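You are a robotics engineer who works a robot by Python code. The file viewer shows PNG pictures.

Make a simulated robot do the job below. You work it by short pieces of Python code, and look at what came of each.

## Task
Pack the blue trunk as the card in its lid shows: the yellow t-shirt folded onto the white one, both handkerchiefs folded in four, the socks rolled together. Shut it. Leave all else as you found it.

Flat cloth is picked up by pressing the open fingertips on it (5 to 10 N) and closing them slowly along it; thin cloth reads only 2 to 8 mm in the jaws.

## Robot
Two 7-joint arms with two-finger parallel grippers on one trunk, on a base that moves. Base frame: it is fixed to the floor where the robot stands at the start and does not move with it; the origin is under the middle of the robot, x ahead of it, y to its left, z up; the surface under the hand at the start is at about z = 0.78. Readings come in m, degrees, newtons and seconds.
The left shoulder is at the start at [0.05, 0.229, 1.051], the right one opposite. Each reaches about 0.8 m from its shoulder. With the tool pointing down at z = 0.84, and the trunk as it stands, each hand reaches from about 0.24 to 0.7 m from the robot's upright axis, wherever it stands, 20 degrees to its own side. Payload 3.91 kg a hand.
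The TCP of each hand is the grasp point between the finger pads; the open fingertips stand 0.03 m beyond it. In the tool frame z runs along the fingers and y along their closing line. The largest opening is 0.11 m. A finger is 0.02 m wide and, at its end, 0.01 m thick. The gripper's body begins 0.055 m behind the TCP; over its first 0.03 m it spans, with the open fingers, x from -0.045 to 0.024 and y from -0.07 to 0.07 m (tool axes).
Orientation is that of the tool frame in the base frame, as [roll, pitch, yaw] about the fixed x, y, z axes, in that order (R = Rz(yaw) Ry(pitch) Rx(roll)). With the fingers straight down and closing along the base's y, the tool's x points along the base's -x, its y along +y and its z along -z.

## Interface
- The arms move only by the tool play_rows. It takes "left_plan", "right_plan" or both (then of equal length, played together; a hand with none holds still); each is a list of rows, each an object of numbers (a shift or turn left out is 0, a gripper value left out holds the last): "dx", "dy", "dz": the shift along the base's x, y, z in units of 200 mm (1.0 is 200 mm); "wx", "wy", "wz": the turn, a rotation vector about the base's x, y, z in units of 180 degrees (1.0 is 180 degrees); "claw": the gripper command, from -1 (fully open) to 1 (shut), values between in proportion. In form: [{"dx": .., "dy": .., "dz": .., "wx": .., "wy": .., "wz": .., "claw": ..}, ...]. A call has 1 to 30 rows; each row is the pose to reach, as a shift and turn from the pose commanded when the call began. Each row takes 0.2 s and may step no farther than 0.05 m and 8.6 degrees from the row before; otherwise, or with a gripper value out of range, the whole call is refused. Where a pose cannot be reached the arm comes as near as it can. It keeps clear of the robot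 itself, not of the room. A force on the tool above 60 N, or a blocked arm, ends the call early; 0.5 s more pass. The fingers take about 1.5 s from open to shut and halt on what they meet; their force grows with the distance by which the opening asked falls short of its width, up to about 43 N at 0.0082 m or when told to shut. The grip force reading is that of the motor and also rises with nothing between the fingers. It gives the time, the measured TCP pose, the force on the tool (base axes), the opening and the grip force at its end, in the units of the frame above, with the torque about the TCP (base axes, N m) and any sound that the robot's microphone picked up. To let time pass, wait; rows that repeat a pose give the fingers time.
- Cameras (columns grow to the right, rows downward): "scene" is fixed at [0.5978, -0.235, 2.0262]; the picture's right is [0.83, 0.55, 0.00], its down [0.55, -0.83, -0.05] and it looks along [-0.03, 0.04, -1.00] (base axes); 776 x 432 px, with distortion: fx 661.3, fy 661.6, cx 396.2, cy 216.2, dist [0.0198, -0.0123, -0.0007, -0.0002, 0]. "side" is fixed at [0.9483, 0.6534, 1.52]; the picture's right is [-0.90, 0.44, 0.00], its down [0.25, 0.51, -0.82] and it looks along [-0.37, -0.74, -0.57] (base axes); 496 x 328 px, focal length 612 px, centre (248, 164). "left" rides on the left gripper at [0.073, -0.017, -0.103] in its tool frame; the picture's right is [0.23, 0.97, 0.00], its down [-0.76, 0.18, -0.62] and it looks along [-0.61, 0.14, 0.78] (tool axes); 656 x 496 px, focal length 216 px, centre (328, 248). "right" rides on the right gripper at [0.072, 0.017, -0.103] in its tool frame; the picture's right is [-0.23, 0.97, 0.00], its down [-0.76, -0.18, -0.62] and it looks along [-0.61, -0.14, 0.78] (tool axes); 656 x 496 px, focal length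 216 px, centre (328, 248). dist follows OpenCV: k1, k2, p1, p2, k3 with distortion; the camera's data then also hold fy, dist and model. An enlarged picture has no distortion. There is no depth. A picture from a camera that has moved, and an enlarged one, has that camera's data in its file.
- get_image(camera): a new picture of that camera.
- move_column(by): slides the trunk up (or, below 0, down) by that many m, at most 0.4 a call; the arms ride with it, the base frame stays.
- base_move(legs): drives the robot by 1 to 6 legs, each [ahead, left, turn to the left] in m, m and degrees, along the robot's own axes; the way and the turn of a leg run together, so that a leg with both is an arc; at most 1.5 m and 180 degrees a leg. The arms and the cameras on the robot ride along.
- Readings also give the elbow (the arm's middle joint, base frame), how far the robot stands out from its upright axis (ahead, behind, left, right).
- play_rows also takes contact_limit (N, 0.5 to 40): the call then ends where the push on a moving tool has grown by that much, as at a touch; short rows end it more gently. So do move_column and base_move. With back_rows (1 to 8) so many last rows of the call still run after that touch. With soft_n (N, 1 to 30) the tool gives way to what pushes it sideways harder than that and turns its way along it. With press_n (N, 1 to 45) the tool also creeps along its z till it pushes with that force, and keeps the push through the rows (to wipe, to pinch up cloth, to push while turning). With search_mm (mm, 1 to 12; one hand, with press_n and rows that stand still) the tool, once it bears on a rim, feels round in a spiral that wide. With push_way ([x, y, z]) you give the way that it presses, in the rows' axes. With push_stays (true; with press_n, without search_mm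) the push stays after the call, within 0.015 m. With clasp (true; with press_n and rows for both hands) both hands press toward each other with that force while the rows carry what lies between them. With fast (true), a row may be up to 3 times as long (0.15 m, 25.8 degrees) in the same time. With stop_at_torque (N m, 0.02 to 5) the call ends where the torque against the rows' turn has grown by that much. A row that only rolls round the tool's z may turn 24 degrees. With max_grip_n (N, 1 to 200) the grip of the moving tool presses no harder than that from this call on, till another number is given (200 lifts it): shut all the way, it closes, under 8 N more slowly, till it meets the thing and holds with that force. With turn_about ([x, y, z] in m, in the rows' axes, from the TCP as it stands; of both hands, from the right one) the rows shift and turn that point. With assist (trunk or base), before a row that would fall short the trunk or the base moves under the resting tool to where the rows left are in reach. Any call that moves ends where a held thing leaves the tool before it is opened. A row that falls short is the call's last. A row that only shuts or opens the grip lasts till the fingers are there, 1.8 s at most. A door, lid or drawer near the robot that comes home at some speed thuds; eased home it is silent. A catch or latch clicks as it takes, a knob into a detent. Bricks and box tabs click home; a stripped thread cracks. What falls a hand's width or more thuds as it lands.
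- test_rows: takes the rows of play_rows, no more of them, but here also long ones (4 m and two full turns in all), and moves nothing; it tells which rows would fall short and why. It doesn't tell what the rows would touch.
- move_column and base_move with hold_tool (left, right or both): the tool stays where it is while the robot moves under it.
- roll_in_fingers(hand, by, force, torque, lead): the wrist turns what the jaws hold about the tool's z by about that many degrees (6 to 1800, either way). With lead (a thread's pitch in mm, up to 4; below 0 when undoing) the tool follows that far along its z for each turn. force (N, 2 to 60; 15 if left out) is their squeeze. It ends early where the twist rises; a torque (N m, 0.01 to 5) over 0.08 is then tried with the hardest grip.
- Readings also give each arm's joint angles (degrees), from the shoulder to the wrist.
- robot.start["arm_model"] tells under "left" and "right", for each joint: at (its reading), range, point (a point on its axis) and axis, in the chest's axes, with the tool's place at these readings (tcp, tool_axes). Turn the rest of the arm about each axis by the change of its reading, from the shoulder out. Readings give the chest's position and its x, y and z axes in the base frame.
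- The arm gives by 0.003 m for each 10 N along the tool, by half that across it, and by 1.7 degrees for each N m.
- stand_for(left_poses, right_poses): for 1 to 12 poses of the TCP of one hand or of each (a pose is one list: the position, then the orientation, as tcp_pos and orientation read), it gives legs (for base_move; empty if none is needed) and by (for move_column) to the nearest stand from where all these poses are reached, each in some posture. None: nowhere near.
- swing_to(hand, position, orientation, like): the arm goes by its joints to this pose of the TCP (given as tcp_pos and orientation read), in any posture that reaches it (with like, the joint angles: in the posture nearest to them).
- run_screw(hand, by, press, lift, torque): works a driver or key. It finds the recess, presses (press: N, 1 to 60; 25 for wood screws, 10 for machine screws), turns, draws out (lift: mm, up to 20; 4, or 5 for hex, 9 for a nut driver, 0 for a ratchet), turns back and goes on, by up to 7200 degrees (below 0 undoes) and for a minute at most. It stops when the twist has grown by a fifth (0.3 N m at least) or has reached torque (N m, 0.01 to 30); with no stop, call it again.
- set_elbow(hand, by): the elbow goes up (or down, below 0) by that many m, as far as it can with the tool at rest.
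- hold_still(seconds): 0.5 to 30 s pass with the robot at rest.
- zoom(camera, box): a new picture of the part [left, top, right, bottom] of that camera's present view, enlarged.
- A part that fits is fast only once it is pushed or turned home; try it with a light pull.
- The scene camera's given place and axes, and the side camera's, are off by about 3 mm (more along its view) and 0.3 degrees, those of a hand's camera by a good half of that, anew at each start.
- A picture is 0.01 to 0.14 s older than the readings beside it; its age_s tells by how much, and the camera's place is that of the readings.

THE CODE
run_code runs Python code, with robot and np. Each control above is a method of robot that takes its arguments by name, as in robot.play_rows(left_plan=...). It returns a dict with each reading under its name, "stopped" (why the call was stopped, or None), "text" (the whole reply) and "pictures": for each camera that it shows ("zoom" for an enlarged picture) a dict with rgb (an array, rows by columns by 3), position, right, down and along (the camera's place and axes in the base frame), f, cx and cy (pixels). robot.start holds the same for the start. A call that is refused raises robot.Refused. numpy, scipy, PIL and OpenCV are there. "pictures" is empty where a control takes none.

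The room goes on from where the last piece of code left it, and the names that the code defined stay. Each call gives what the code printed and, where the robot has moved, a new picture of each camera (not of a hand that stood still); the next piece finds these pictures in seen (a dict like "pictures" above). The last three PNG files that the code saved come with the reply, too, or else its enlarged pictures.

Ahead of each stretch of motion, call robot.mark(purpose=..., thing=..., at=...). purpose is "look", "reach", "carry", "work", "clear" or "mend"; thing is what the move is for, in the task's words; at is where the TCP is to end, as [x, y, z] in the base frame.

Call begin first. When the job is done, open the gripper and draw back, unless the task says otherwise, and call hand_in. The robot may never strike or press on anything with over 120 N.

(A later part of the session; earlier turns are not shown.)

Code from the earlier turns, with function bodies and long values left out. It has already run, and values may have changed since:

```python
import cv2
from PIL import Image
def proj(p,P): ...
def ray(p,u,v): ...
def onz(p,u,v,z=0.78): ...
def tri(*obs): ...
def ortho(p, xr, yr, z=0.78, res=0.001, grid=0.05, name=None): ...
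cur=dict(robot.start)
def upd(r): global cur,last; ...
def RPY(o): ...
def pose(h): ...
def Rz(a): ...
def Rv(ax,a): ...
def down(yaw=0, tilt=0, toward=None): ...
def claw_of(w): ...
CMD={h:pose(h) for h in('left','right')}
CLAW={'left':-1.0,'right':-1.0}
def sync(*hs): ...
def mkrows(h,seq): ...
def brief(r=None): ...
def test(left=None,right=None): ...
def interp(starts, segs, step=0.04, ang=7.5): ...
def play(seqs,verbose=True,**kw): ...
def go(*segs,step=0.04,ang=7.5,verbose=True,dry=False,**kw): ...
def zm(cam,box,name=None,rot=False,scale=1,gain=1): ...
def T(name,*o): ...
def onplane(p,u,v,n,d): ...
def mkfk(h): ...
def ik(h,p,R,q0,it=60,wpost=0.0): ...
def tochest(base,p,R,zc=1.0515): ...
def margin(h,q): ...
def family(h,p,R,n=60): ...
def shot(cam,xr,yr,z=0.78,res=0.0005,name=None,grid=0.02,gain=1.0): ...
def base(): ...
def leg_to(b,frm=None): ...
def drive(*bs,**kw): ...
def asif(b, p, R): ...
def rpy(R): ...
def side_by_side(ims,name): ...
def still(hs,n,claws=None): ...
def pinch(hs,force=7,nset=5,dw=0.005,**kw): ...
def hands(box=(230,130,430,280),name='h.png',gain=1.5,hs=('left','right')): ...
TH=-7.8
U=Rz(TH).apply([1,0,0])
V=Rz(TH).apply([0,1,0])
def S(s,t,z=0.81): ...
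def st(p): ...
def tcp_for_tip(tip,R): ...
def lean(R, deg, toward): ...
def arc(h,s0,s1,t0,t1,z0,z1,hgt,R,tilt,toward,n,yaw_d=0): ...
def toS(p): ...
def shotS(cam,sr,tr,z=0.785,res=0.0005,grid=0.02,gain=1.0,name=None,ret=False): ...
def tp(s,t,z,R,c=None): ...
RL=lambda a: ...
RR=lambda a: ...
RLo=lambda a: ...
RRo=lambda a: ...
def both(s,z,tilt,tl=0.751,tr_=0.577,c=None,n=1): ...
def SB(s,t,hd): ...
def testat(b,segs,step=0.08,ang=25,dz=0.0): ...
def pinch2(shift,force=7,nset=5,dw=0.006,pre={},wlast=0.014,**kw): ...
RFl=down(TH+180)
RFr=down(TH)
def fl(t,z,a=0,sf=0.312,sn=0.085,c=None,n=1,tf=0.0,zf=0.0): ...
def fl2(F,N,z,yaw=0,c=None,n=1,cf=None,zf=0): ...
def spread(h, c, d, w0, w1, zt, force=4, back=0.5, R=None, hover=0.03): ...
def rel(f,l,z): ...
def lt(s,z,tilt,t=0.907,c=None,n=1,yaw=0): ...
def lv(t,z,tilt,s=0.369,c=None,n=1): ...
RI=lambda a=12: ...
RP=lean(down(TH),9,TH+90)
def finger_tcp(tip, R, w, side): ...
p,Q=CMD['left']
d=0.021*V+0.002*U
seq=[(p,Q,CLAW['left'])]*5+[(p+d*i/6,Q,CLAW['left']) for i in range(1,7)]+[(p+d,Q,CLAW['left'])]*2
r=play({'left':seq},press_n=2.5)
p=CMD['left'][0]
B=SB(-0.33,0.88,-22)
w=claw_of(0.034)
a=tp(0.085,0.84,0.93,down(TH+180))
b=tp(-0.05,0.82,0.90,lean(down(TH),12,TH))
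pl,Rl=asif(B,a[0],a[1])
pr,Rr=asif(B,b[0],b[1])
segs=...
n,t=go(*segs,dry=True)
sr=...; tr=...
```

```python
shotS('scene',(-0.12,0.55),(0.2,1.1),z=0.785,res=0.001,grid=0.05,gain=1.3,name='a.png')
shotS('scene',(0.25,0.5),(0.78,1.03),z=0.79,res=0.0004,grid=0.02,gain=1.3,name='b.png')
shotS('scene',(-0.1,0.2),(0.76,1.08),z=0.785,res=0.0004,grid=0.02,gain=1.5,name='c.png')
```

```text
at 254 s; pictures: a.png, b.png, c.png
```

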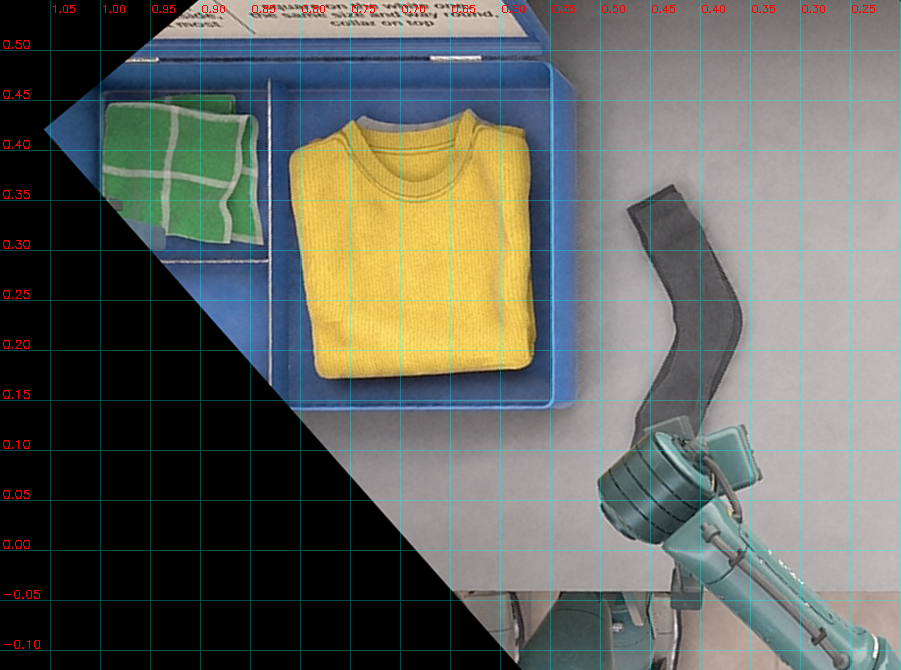

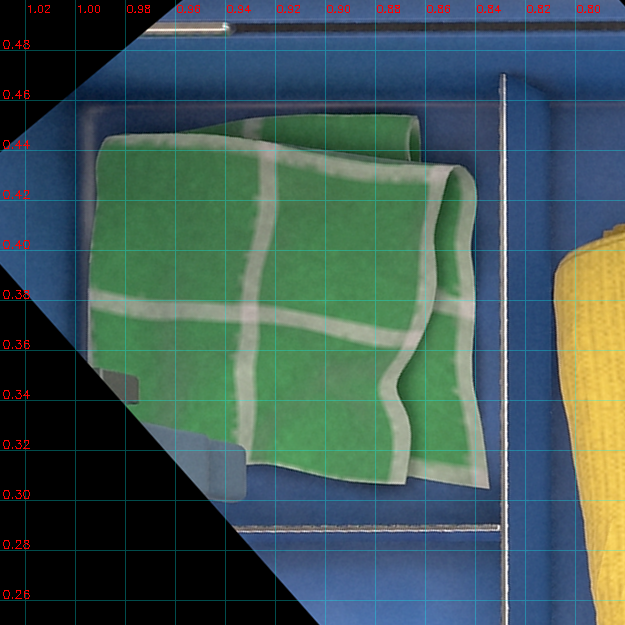

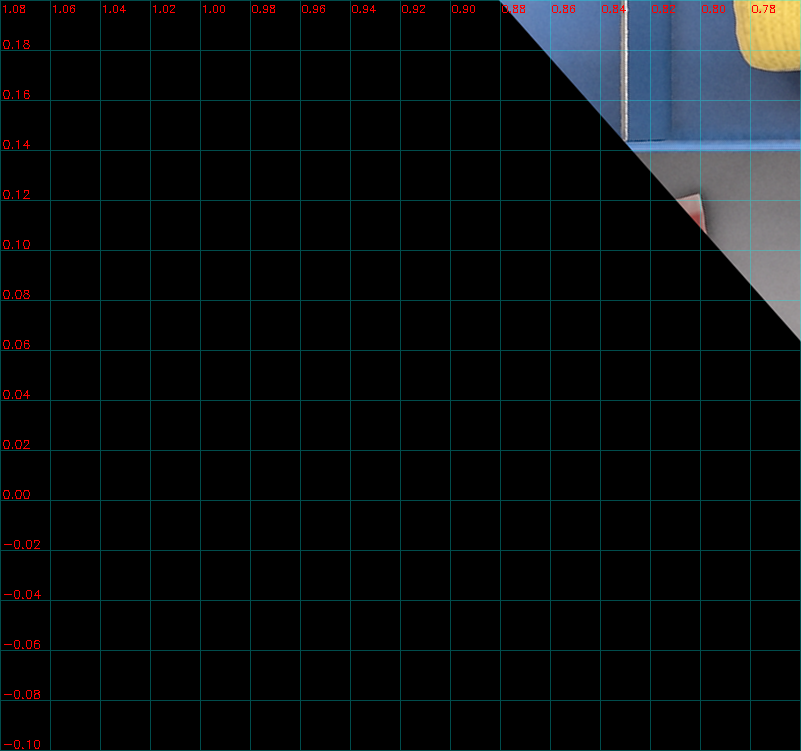

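```python
for c in ('left','right','side'):
    p=robot.get_image(camera=c)['pictures'][c]
    im=(255*(p['rgb']/255.)**(1/1.3)).astype(np.uint8)
    Image.fromarray(cv2.resize(im,None,fx=1.5,fy=1.5,interpolation=cv2.INTER_CUBIC)).save(c+'.png')
print(cur['text'] if 'text' in cur else cur.keys())
```

```text
clock: 254.3
left_tcp_pos: [0.8247, 0.4385, 0.9294]
left_orientation: [180.0, 0.1, 171.9]
left_wrist_force: [0.1, -0.5, -0.3]
left_ft_torque: [0.08, -0.01, 0.02]
left_grip_width: 0.0599
left_grasp_force: 0.1
left_joint angles: [97.9, 36.7, -89.0, 89.3, -83.8, 95.7, -127.4]
left_elbow: [0.6609, 0.6889, 1.0871]
right_tcp_pos: [0.5495, -0.0602, 0.9796]
right_orientation: [-179.9, -0.1, -167.8]
right_wrist_force: [0.1, -0.8, 0.0]
right_ft_torque: [0.1, 0.02, -0.02]
right_grip_width: 0.0356
right_grasp_force: 0.0
right_joint angles: [125.5, 87.2, -100.2, 127.7, 107.3, -108.8, 23.1]
right_elbow: [0.308, -0.2069, 1.0679]
left joints allow a turn about the tool's z of: [40.0, -300.0]
trunk travel left (down, up): [-0.271, 0.232]
robot x, y, heading: [0.3022, 0.336, -8.1]
stands out: [0.55, 0.3, 0.46, 0.6]
chest position: [0.302, 0.336, 1.0507]
chest axes: [[0.9907, -0.1357, -0.0002], [0.1357, 0.9907, 0.0001], [0.0001, -0.0002, 1.0]]
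stops so far: 1
at 254 s; pictures: left.png, right.png, side.png
```

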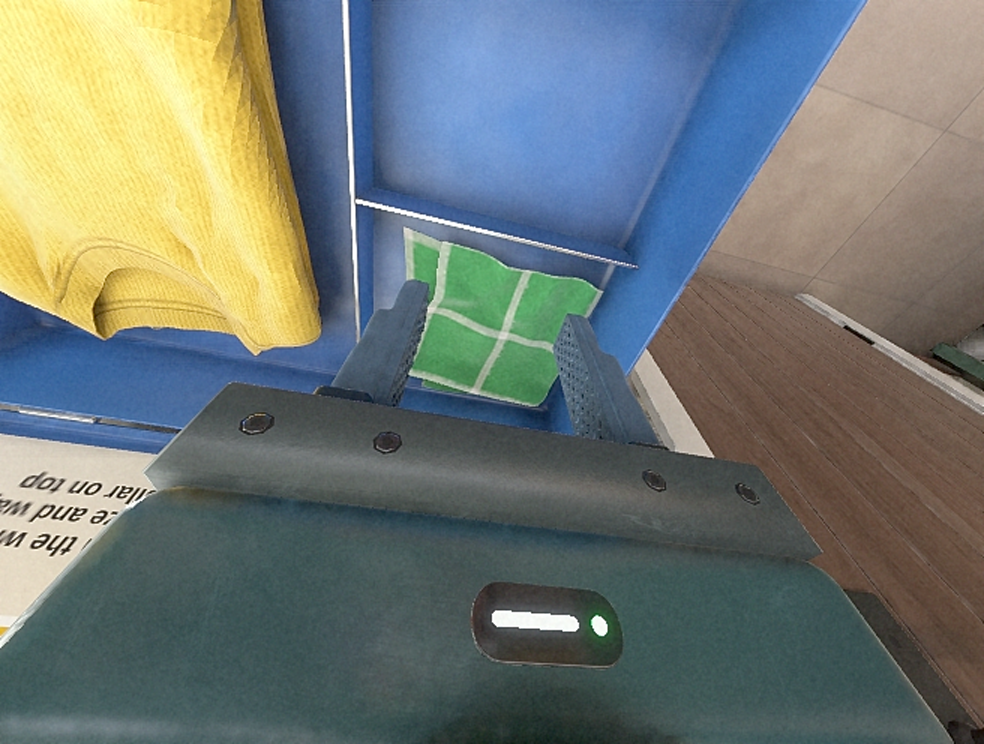

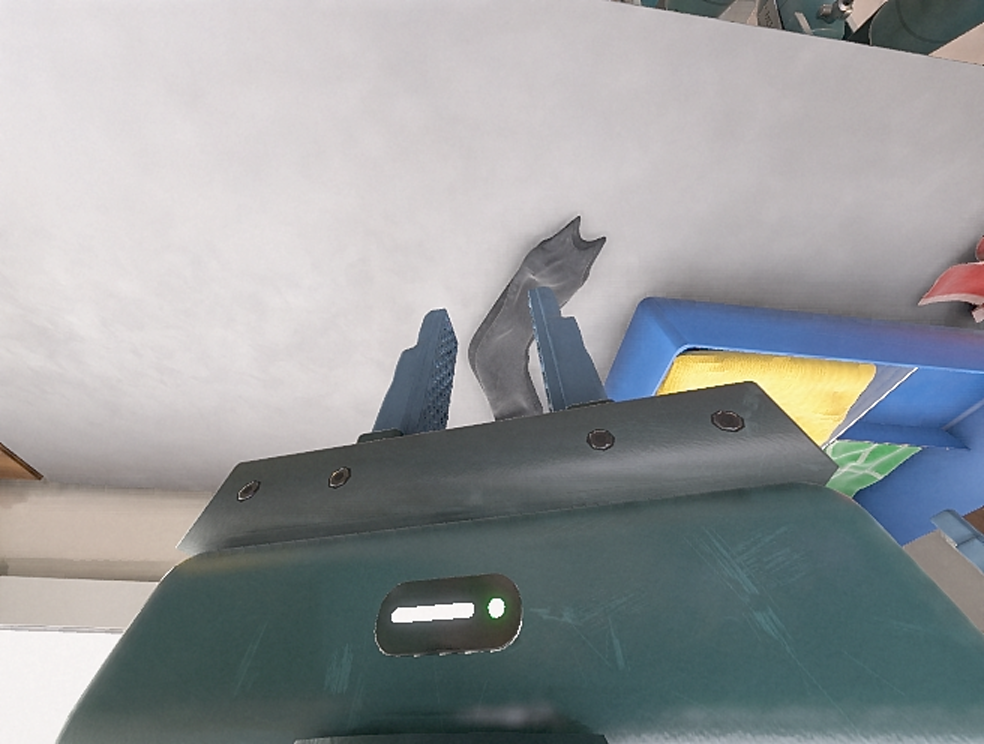

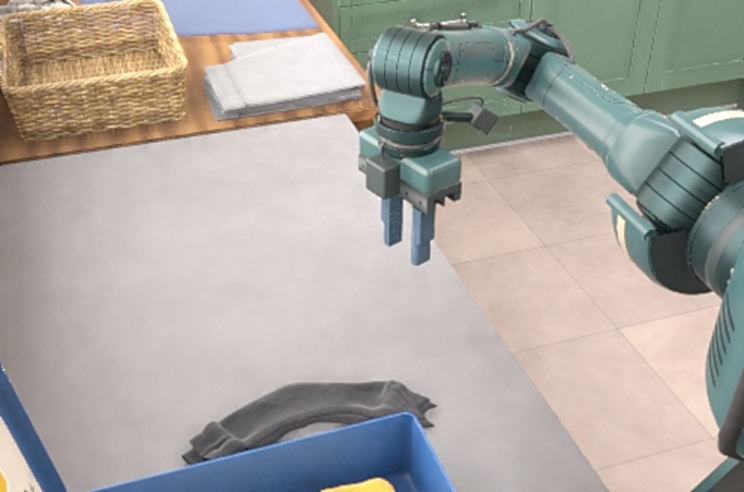

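```python
sync()
B=SB(-0.33,0.88,-22)
L1=tp(0.085,0.85,0.95,down(TH+150));R1=tp(-0.05,0.80,0.92,lean(down(TH),12,TH))
l=asif(B,L1[0],L1[1]);r=asif(B,R1[0],R1[1])
print(st(l[0]),st(r[0]),(l[1]*CMD['left'][1].inv()).as_rotvec(degrees=True))
segs=[{'left':(l[0],l[1],claw_of(0.036)),'right':(r[0],r[1],claw_of(0.036))}]
print(go(*segs,dry=True))
```

```text
[0.2061 0.7986] [0.081  0.7162] [ -0.1391   0.0399 164.1999]
(22, 'every row is in reach')
at 254 s; pictures: scene, side
```

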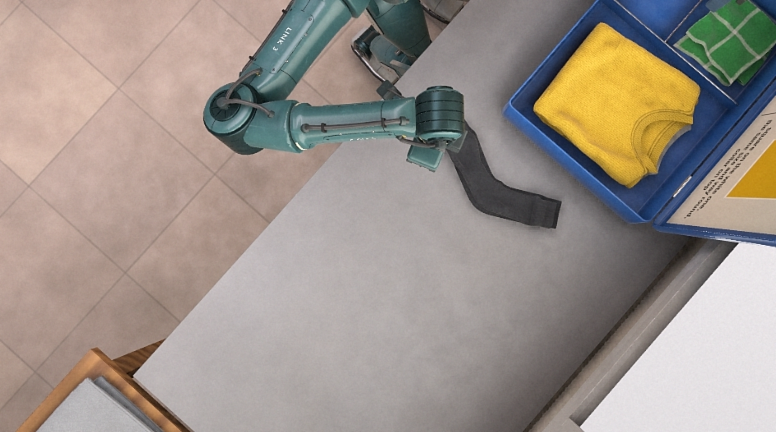

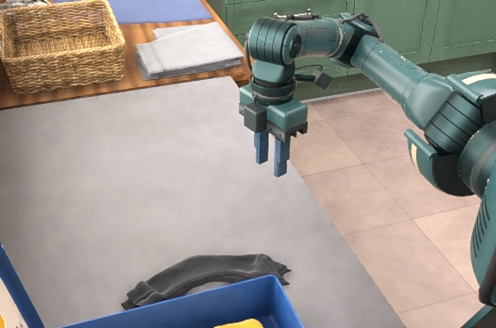

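```python
robot.mark(purpose='reach',thing='red handkerchief',at=[float(x) for x in S(0.11,0.82,0.81)])
go(*segs)
drive(SB(-0.295,0.745,TH-3),B)
print(st(base()[:2].tolist()+[0]),base())
for h in('left','right'): print(h,st(pose(h)[0]),pose(h)[0][2])
shotS('left',(-0.1,0.2),(0.74,1.08),z=0.785,res=0.0004,grid=0.02,gain=1.4,name='a.png')
shotS('right',(-0.1,0.2),(0.74,1.08),z=0.785,res=0.0004,grid=0.02,gain=1.4,name='b.png')
```

```text
t 259.3 stopped None base [0.3022, 0.3361, -8.1] chest [0.302, 0.3361, 1.0515]
  left [0.7184, 0.3499, 0.9801] [180.0, -0.3, -23.8] F [-0.2, -0.5, -0.1] w 0.0347 g 0.2 q [111.9, 27.6, -94.4, 103.1, -70.1, 91.2, 59.0] el [0.6609, 0.6452, 1.156]
  right [0.5823, 0.2856, 0.9494] [179.9, 11.7, -173.8] F [0.1, -0.5, 0.4] w 0.0356 g 0.0 q [121.8, 18.2, -97.1, 129.1, 104.1, -74.8, 94.6] el [0.5638, -0.0099, 1.208]
t 261.9 stopped None base [0.1993, 0.5038, -21.9] chest [0.1968, 0.5025, 1.0515]
  left [0.6039, 0.4146, 0.9796] [-180.0, -0.3, -38.0] F [-0.3, -1.0, 0.0] w 0.0347 g 0.1 q [111.9, 27.8, -94.4, 103.3, -70.1, 91.2, 59.0] el [0.6209, 0.7151, 1.156]
  right [0.4565, 0.3851, 0.9495] [-180.0, 12.0, 172.0] F [-0.4, -0.5, 0.4] w 0.0356 g 0.1 q [121.9, 18.2, -97.1, 129.2, 103.9, -74.8, 94.7] el [0.366, 0.1033, 1.2079]
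[-0.3287  0.8803] [  0.1993   0.5038 -21.9   ]
left [0.0842 0.8469] 0.9796
right [-0.0578  0.7976] 0.9495
at 262 s; pictures: scene, right, left, side, a.png, b.png
```

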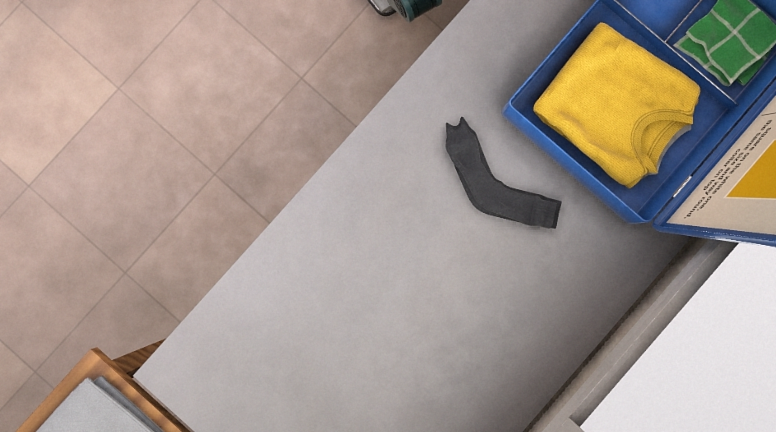

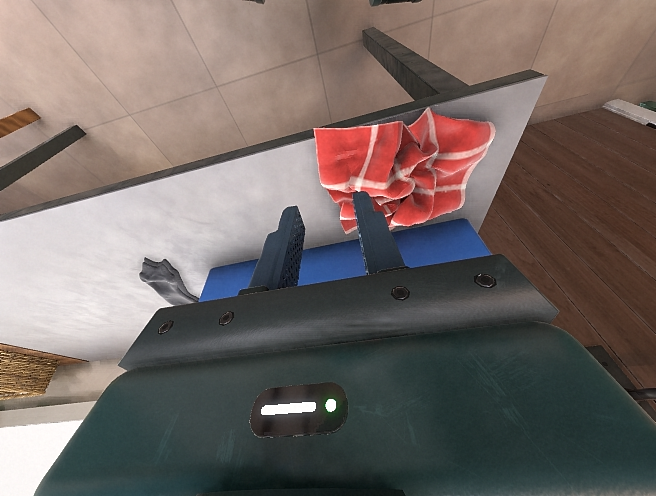

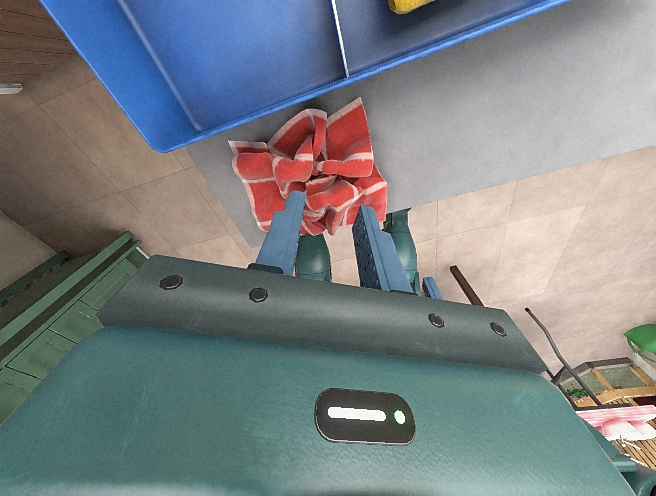

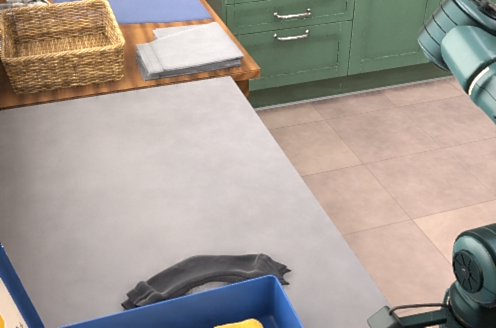

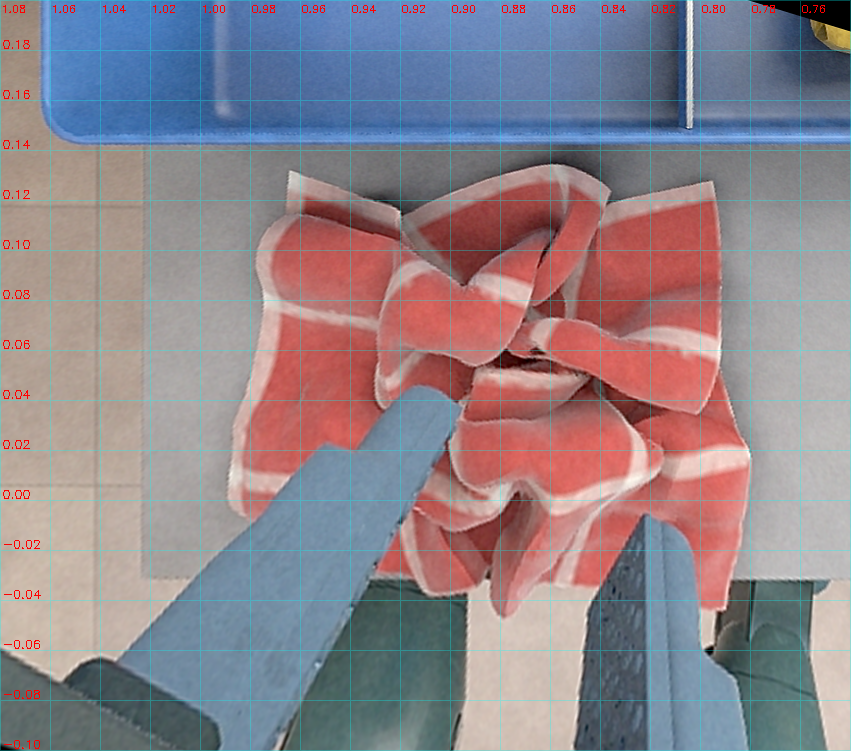

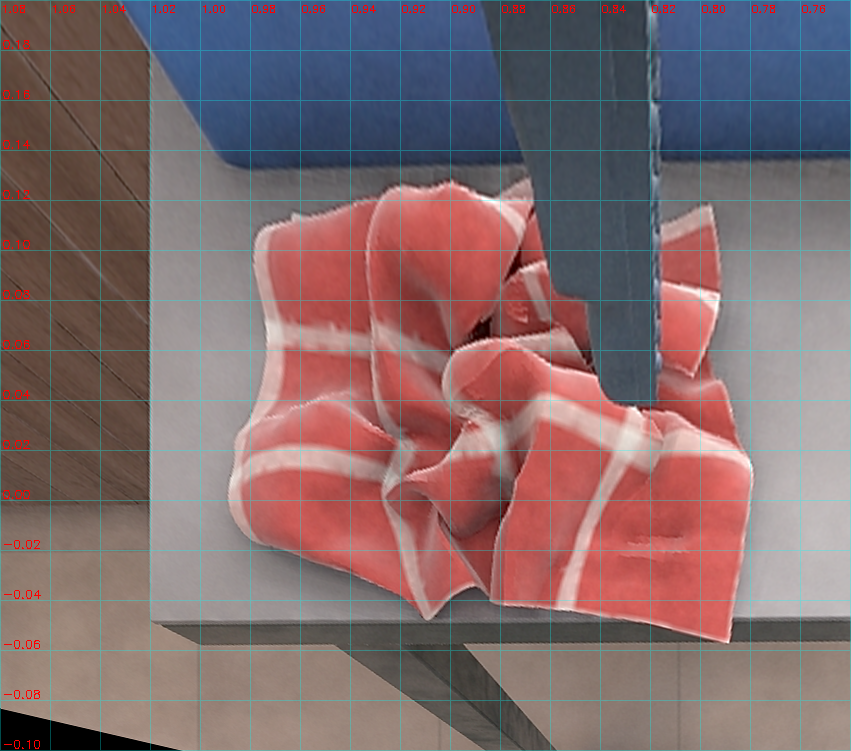

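```python
RN=lean(down(TH),12,TH)
segs=[{'left':tp(0.109,0.817,0.86,RFl,claw_of(0.032)),'right':tp(-0.028,0.812,0.86,RN,claw_of(0.036))},
      {'left':tp(0.110,0.817,0.812,RFl),'right':tp(-0.025,0.812,0.815,RN),'n':3}]
print(go(*segs,dry=True))
print(go(*segs,{'left':tp(0.110,0.817,0.775,RFl),'right':tp(-0.025,0.812,0.78,RN)},dry=True))
```

```text
(8, 'every row is in reach')
(9, 'every row is in reach')
at 262 s; pictures: scene, side
```

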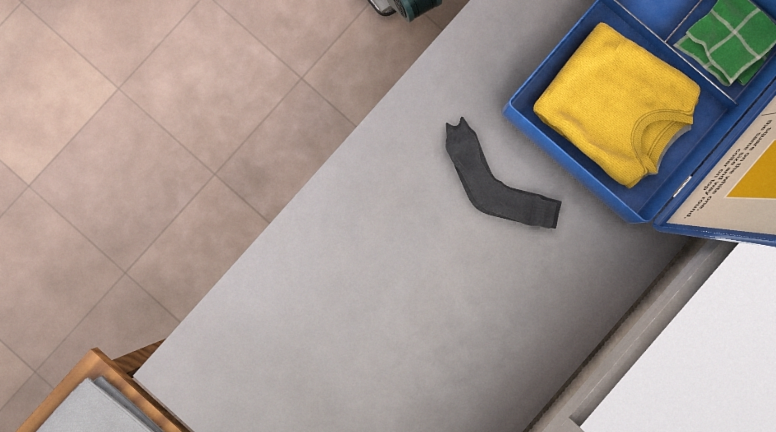

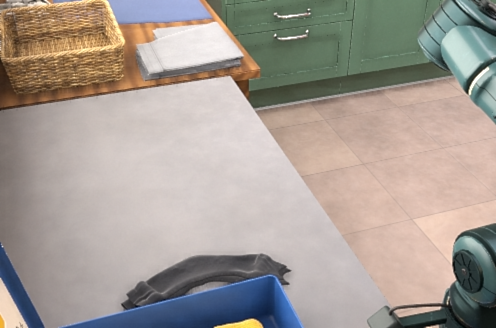

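```python
go(*segs)
shotS('left',(0.04,0.16),(0.75,0.89),z=0.778,res=0.0002,grid=0.01,gain=1.4,name='a.png')
shotS('right',(-0.08,0.04),(0.75,0.89),z=0.782,res=0.0002,grid=0.01,gain=1.4,name='b.png')
for h in('left','right'):
    p,R=pose(h);print(h,st(p+R.apply([0,0,0.03])),(p+R.apply([0,0,0.03]))[2])
```

```text
t 264.7 stopped None base [0.1993, 0.5041, -21.9] chest [0.1968, 0.503, 1.0517]
  left [0.6255, 0.3819, 0.843] [-179.9, 0.1, -7.8] F [-0.3, -0.8, 0.1] w 0.0319 g 0.0 q [99.7, 21.3, -105.4, 97.2, -82.2, 77.3, 87.8] el [0.635, 0.6751, 1.0959]
  right [0.4846, 0.3962, 0.8444] [179.9, 11.9, 171.9] F [-0.2, -0.1, 0.4] w 0.0356 g 0.1 q [110.6, 10.3, -110.5, 125.1, 85.1, -66.8, 100.7] el [0.414, 0.1291, 1.154]
left [0.11   0.8175] 0.8130000913851331
right [-0.0253  0.8125] 0.8150447751575677
at 265 s; pictures: scene, right, left, side, a.png, b.png
```

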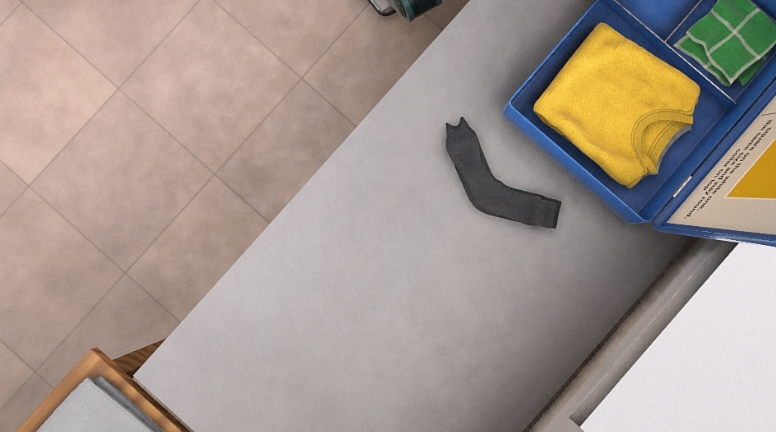

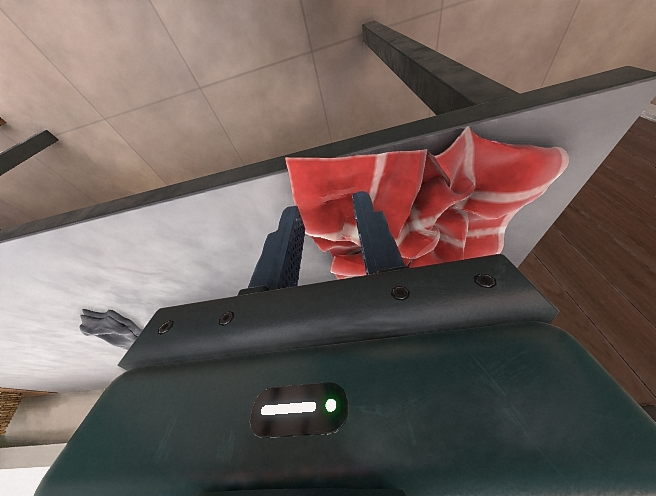

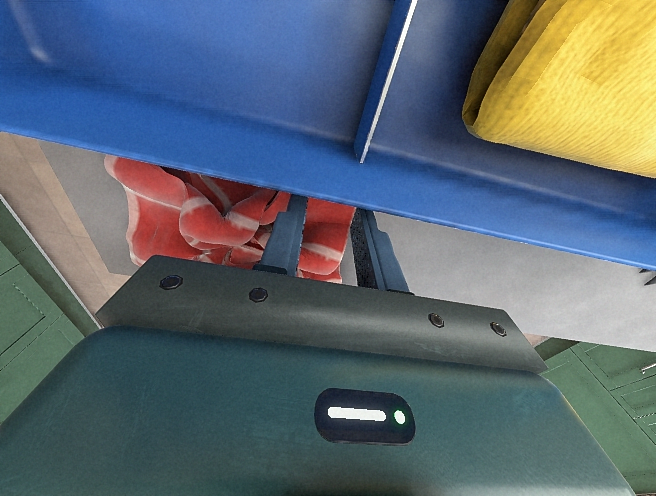

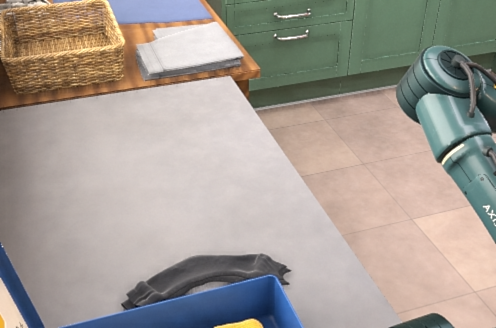

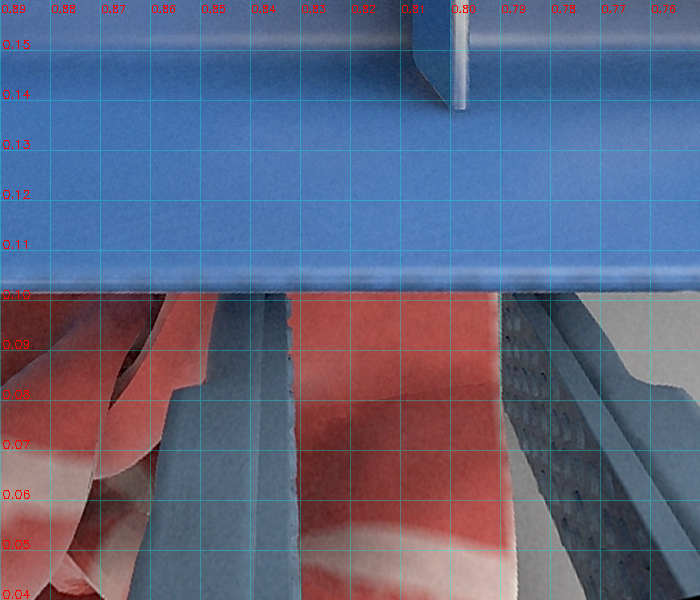

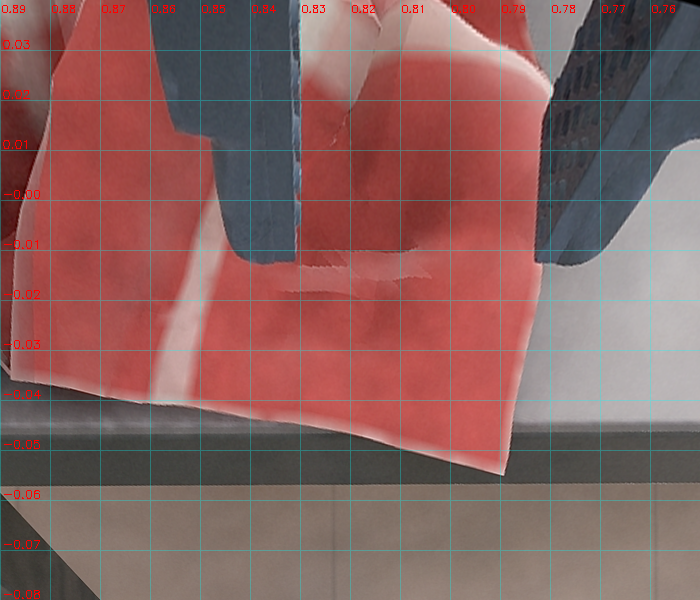

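```python
go({'left':tp(0.110,0.815,0.784,RFl),'right':tp(-0.028,0.810,0.791,RN),'n':3},verbose=False)
robot.mark(purpose='work',thing='red handkerchief',at=[float(x) for x in S(0.11,0.815,0.806)])
r=pinch2({'left':[0,0,0],'right':[0,0,0]},force=8)
hands()
```

```text
t 272.2 stopped None base [0.1993, 0.5041, -21.9] chest [0.196, 0.5033, 1.0518]
  left [0.6249, 0.3799, 0.808] [179.9, -0.2, -7.6] F [0.0, 0.6, 7.3] w 0.0 g 33.6 q [96.1, 20.4, -107.4, 96.2, -85.9, 74.2, 88.8] el [0.6371, 0.6689, 1.0771]
  right [0.4837, 0.395, 0.8135] [179.8, 12.4, 172.2] F [-0.3, 0.9, 10.2] w 0.0022 g 43.3 q [106.8, 9.2, -114.2, 124.9, 78.7, -65.3, 103.3] el [0.4218, 0.1311, 1.1329]
at 272 s; pictures: scene, right, left, side, h.png
```

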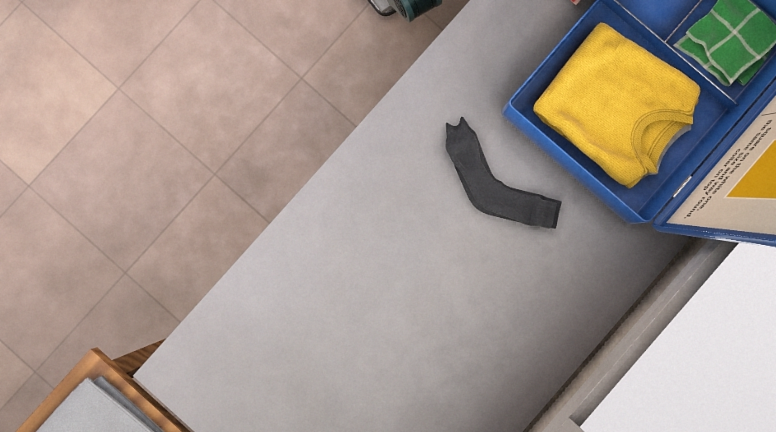

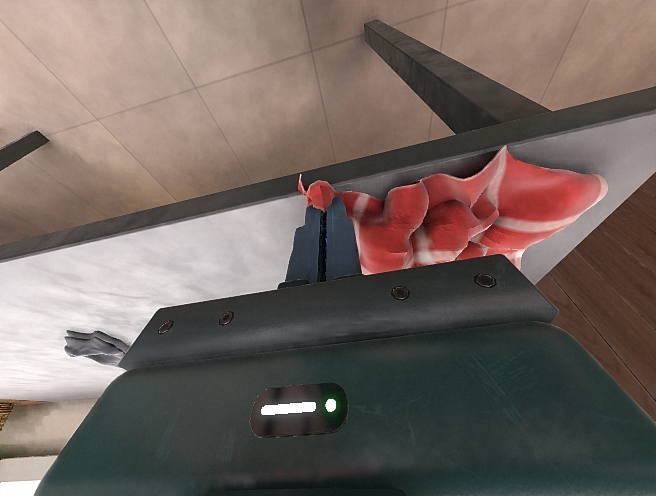

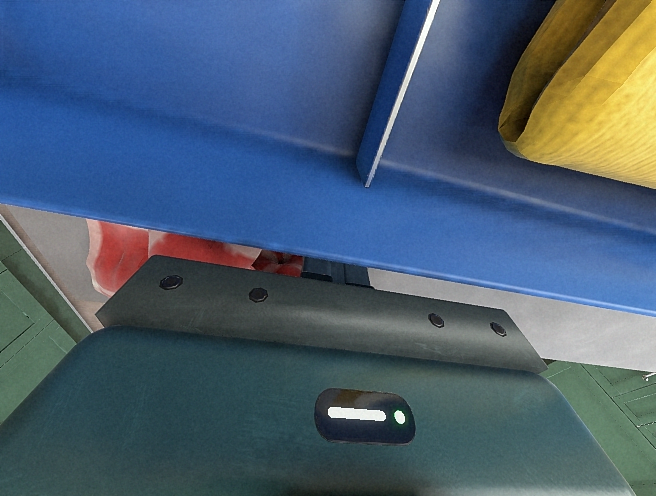

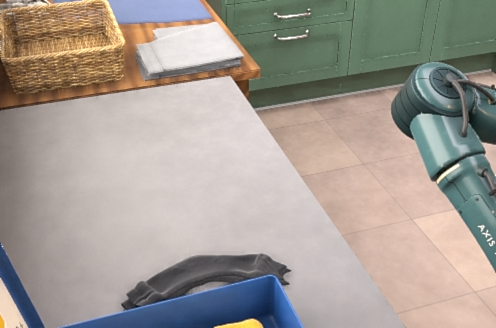

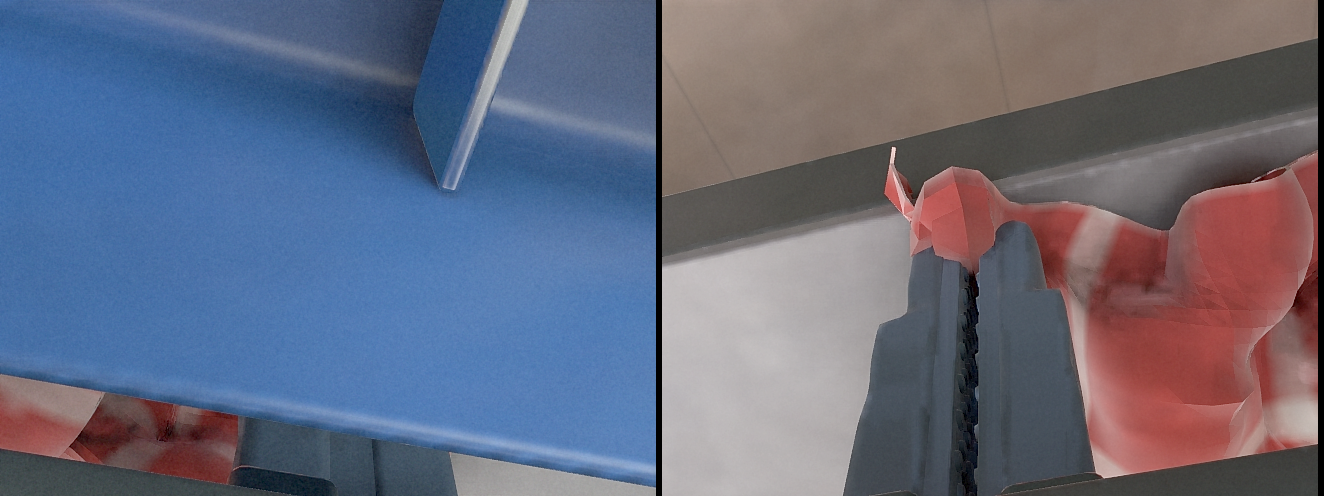

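```python
zm('scene',(540,0,620,45),'a.png',gain=1.5)
shotS('scene',(0.06,0.16),(0.74,0.86),z=0.778,res=0.0002,grid=0.01,gain=1.5,name='b.png')
zm('right',(150,150,500,300),'c.png',gain=1.4)
```

```text
at 272 s; pictures: a.png, b.png, c.png
```

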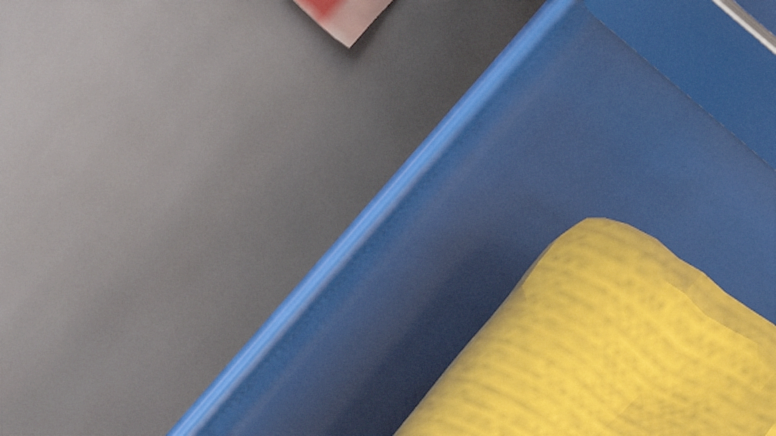

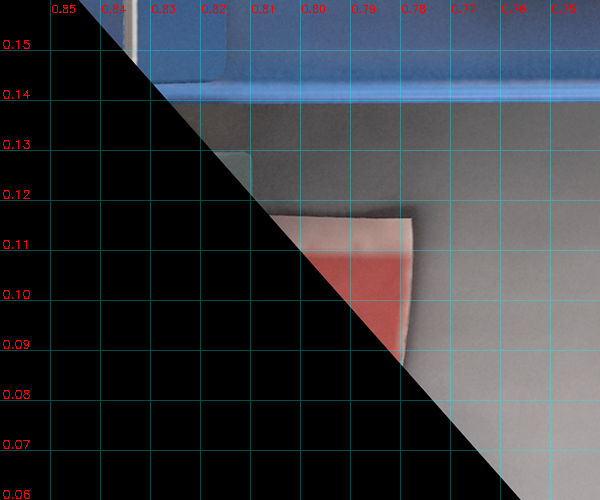

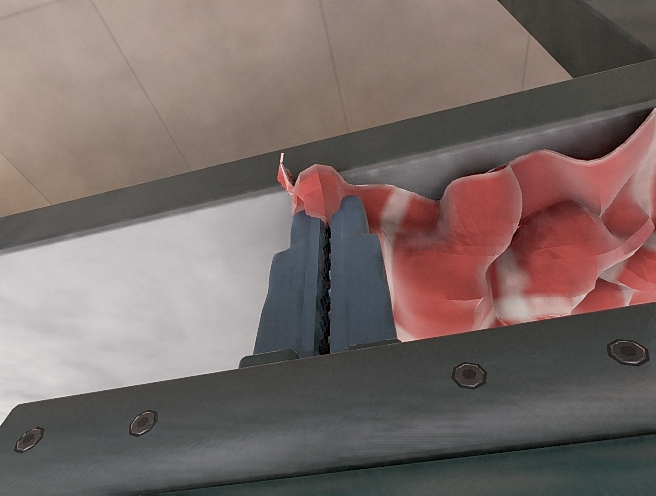

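```python
robot.mark(purpose='mend',thing='red handkerchief corner',at=[float(x) for x in S(0.10,0.797,0.81)])
go({'left':tp(0.109,0.815,0.795,RFl,1.0)},{'left':tp(0.098,0.797,0.85,RFl,claw_of(0.034)),'n':3})
shotS('left',(0.03,0.15),(0.74,0.88),z=0.778,res=0.0002,grid=0.01,gain=1.4,name='a.png')
zm('left',(230,110,430,260),'b.png',gain=1.4)
```

```text
t 273.5 stopped None base [0.1993, 0.5041, -21.9] chest [0.1964, 0.5032, 1.0517]
  left [0.6103, 0.3635, 0.8784] [179.9, 0.3, -7.9] F [0.1, -0.6, -0.2] w 0.0344 g 0.1 q [102.1, 18.4, -101.7, 96.1, -78.9, 81.0, 89.6] el [0.631, 0.6601, 1.1109]
  right [0.4838, 0.3948, 0.8135] [179.7, 12.3, 172.2] F [-0.4, 0.9, 10.0] w 0.0022 g 42.8 q [106.8, 9.3, -114.1, 124.9, 78.8, -65.2, 103.2] el [0.4218, 0.1311, 1.1329]
at 273 s; pictures: scene, left, side, a.png, b.png
```

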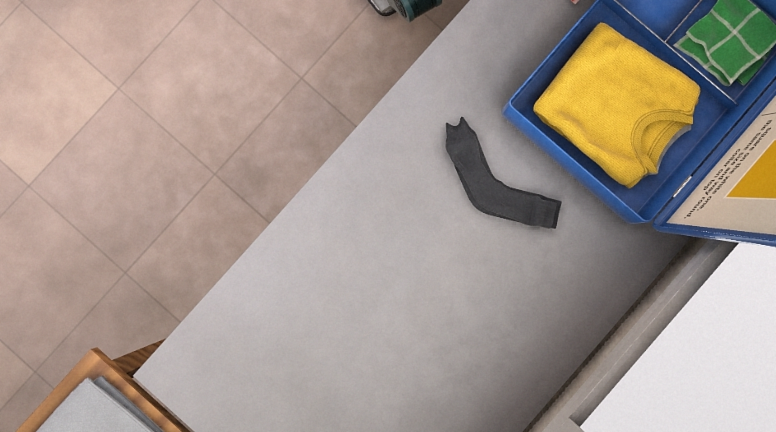

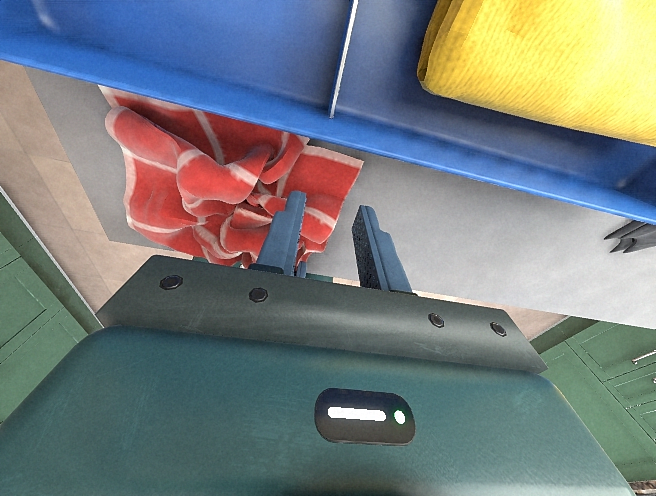

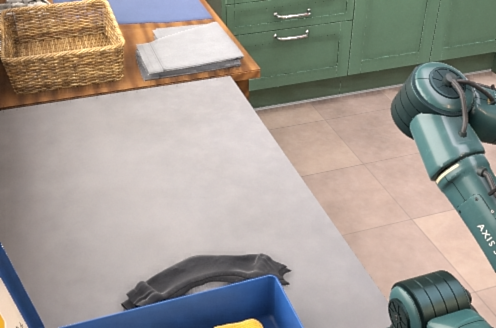

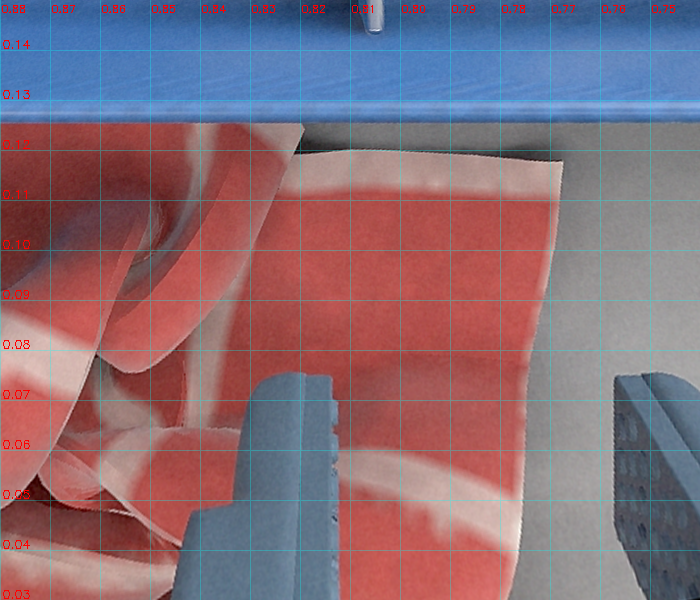

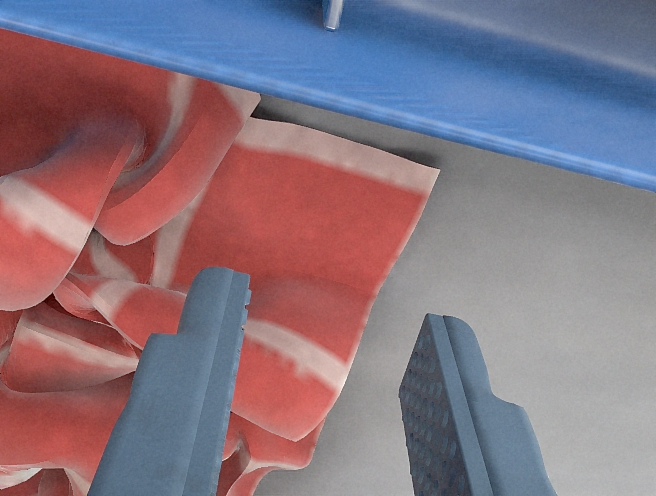

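```python
go({'left':tp(0.102,0.7945,0.80,RFl)},{'left':tp(0.102,0.7945,0.783,RFl),'n':2},verbose=False)
r=pinch2({'left':[0,0,0]},force=9)
zm('scene',(540,0,620,45),'a.png',gain=1.5)
```

```text
t 278.7 stopped None base [0.1993, 0.5041, -21.9] chest [0.1959, 0.5034, 1.0518]
  left [0.614, 0.3599, 0.8073] [-179.9, -0.2, -7.9] F [0.1, 0.7, 7.9] w 0.002 g 42.9 q [95.1, 16.6, -106.3, 93.9, -86.1, 75.1, 90.2] el [0.635, 0.649, 1.0732]
  right [0.4837, 0.3948, 0.8135] [179.7, 12.3, 172.2] F [0.1, 0.9, 10.2] w 0.0022 g 43.0 q [106.8, 9.3, -114.2, 124.9, 78.7, -65.2, 103.2] el [0.4218, 0.1311, 1.1329]
at 279 s; pictures: scene, left, side, a.png
```

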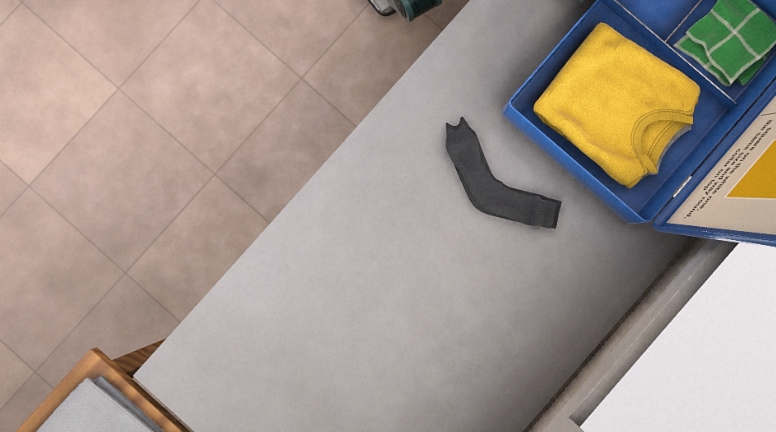

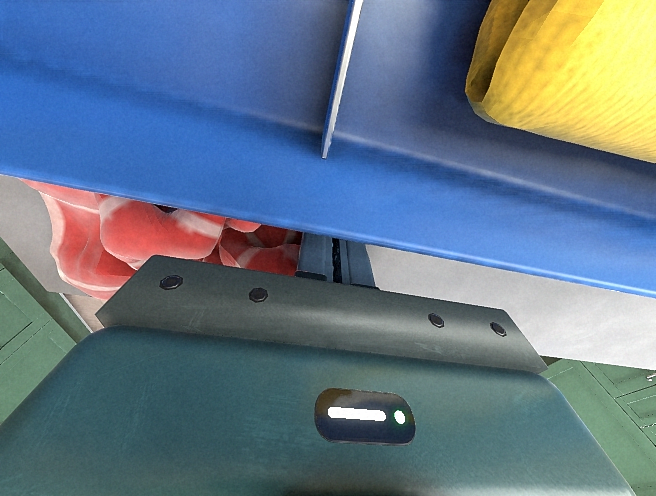

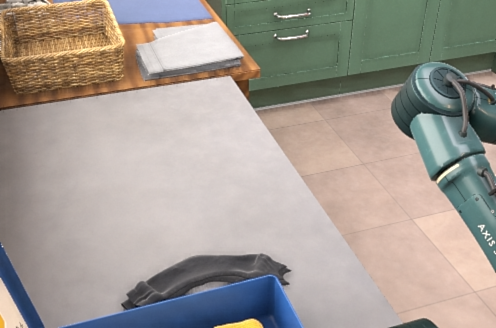

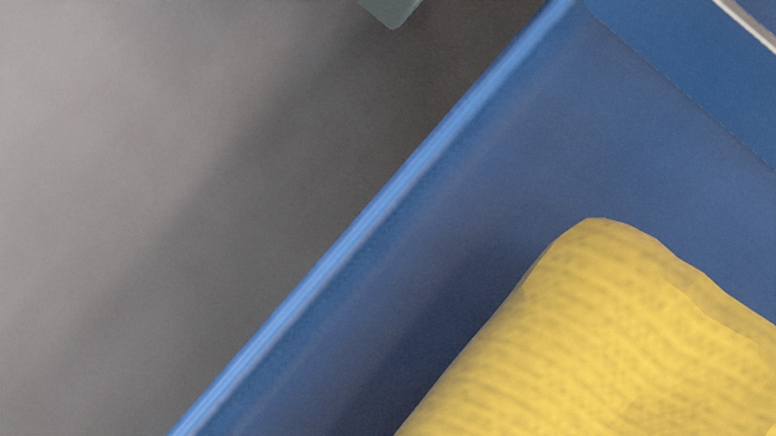

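```python
segs=[{'left':tp(0.102,0.80,0.82,RFl,1.0),'right':tp(-0.030,0.81,0.825,RN,1.0),'n':2},
      {'left':tp(0.112,0.83,0.93,RFl),'right':tp(-0.05,0.83,0.937,lean(down(TH),6,TH))},
      {'left':tp(0.122,0.82,1.085,RFl),'right':tp(-0.068,0.82,1.092,RFr)}]
d=go(*segs,dry=True);print(d)
if 'every row' in d[1]:
    robot.mark(purpose='carry',thing='red handkerchief',at=[float(x) for x in S(0.122,0.82,1.115)])
    go(*segs,step=0.03)
```

```text
(9, 'every row is in reach')
t 281.7 stopped None base [0.1993, 0.5041, -21.9] chest [0.1966, 0.5028, 1.0524]
  left [0.6379, 0.3831, 1.1127] [-179.9, 0.6, -7.7] F [-0.2, -0.6, -0.2] w 0.002 g 43.1 q [122.5, 16.6, -91.3, 75.0, -60.8, 105.6, 76.3] el [0.5921, 0.666, 1.215]
  right [0.4489, 0.4076, 1.1208] [180.0, -0.6, 172.4] F [-0.4, -0.4, 0.1] w 0.002 g 43.6 q [129.5, 14.5, -79.3, 102.3, 133.0, -99.5, 81.0] el [0.3522, 0.1301, 1.249]
at 282 s; pictures: scene, right, left, side
```

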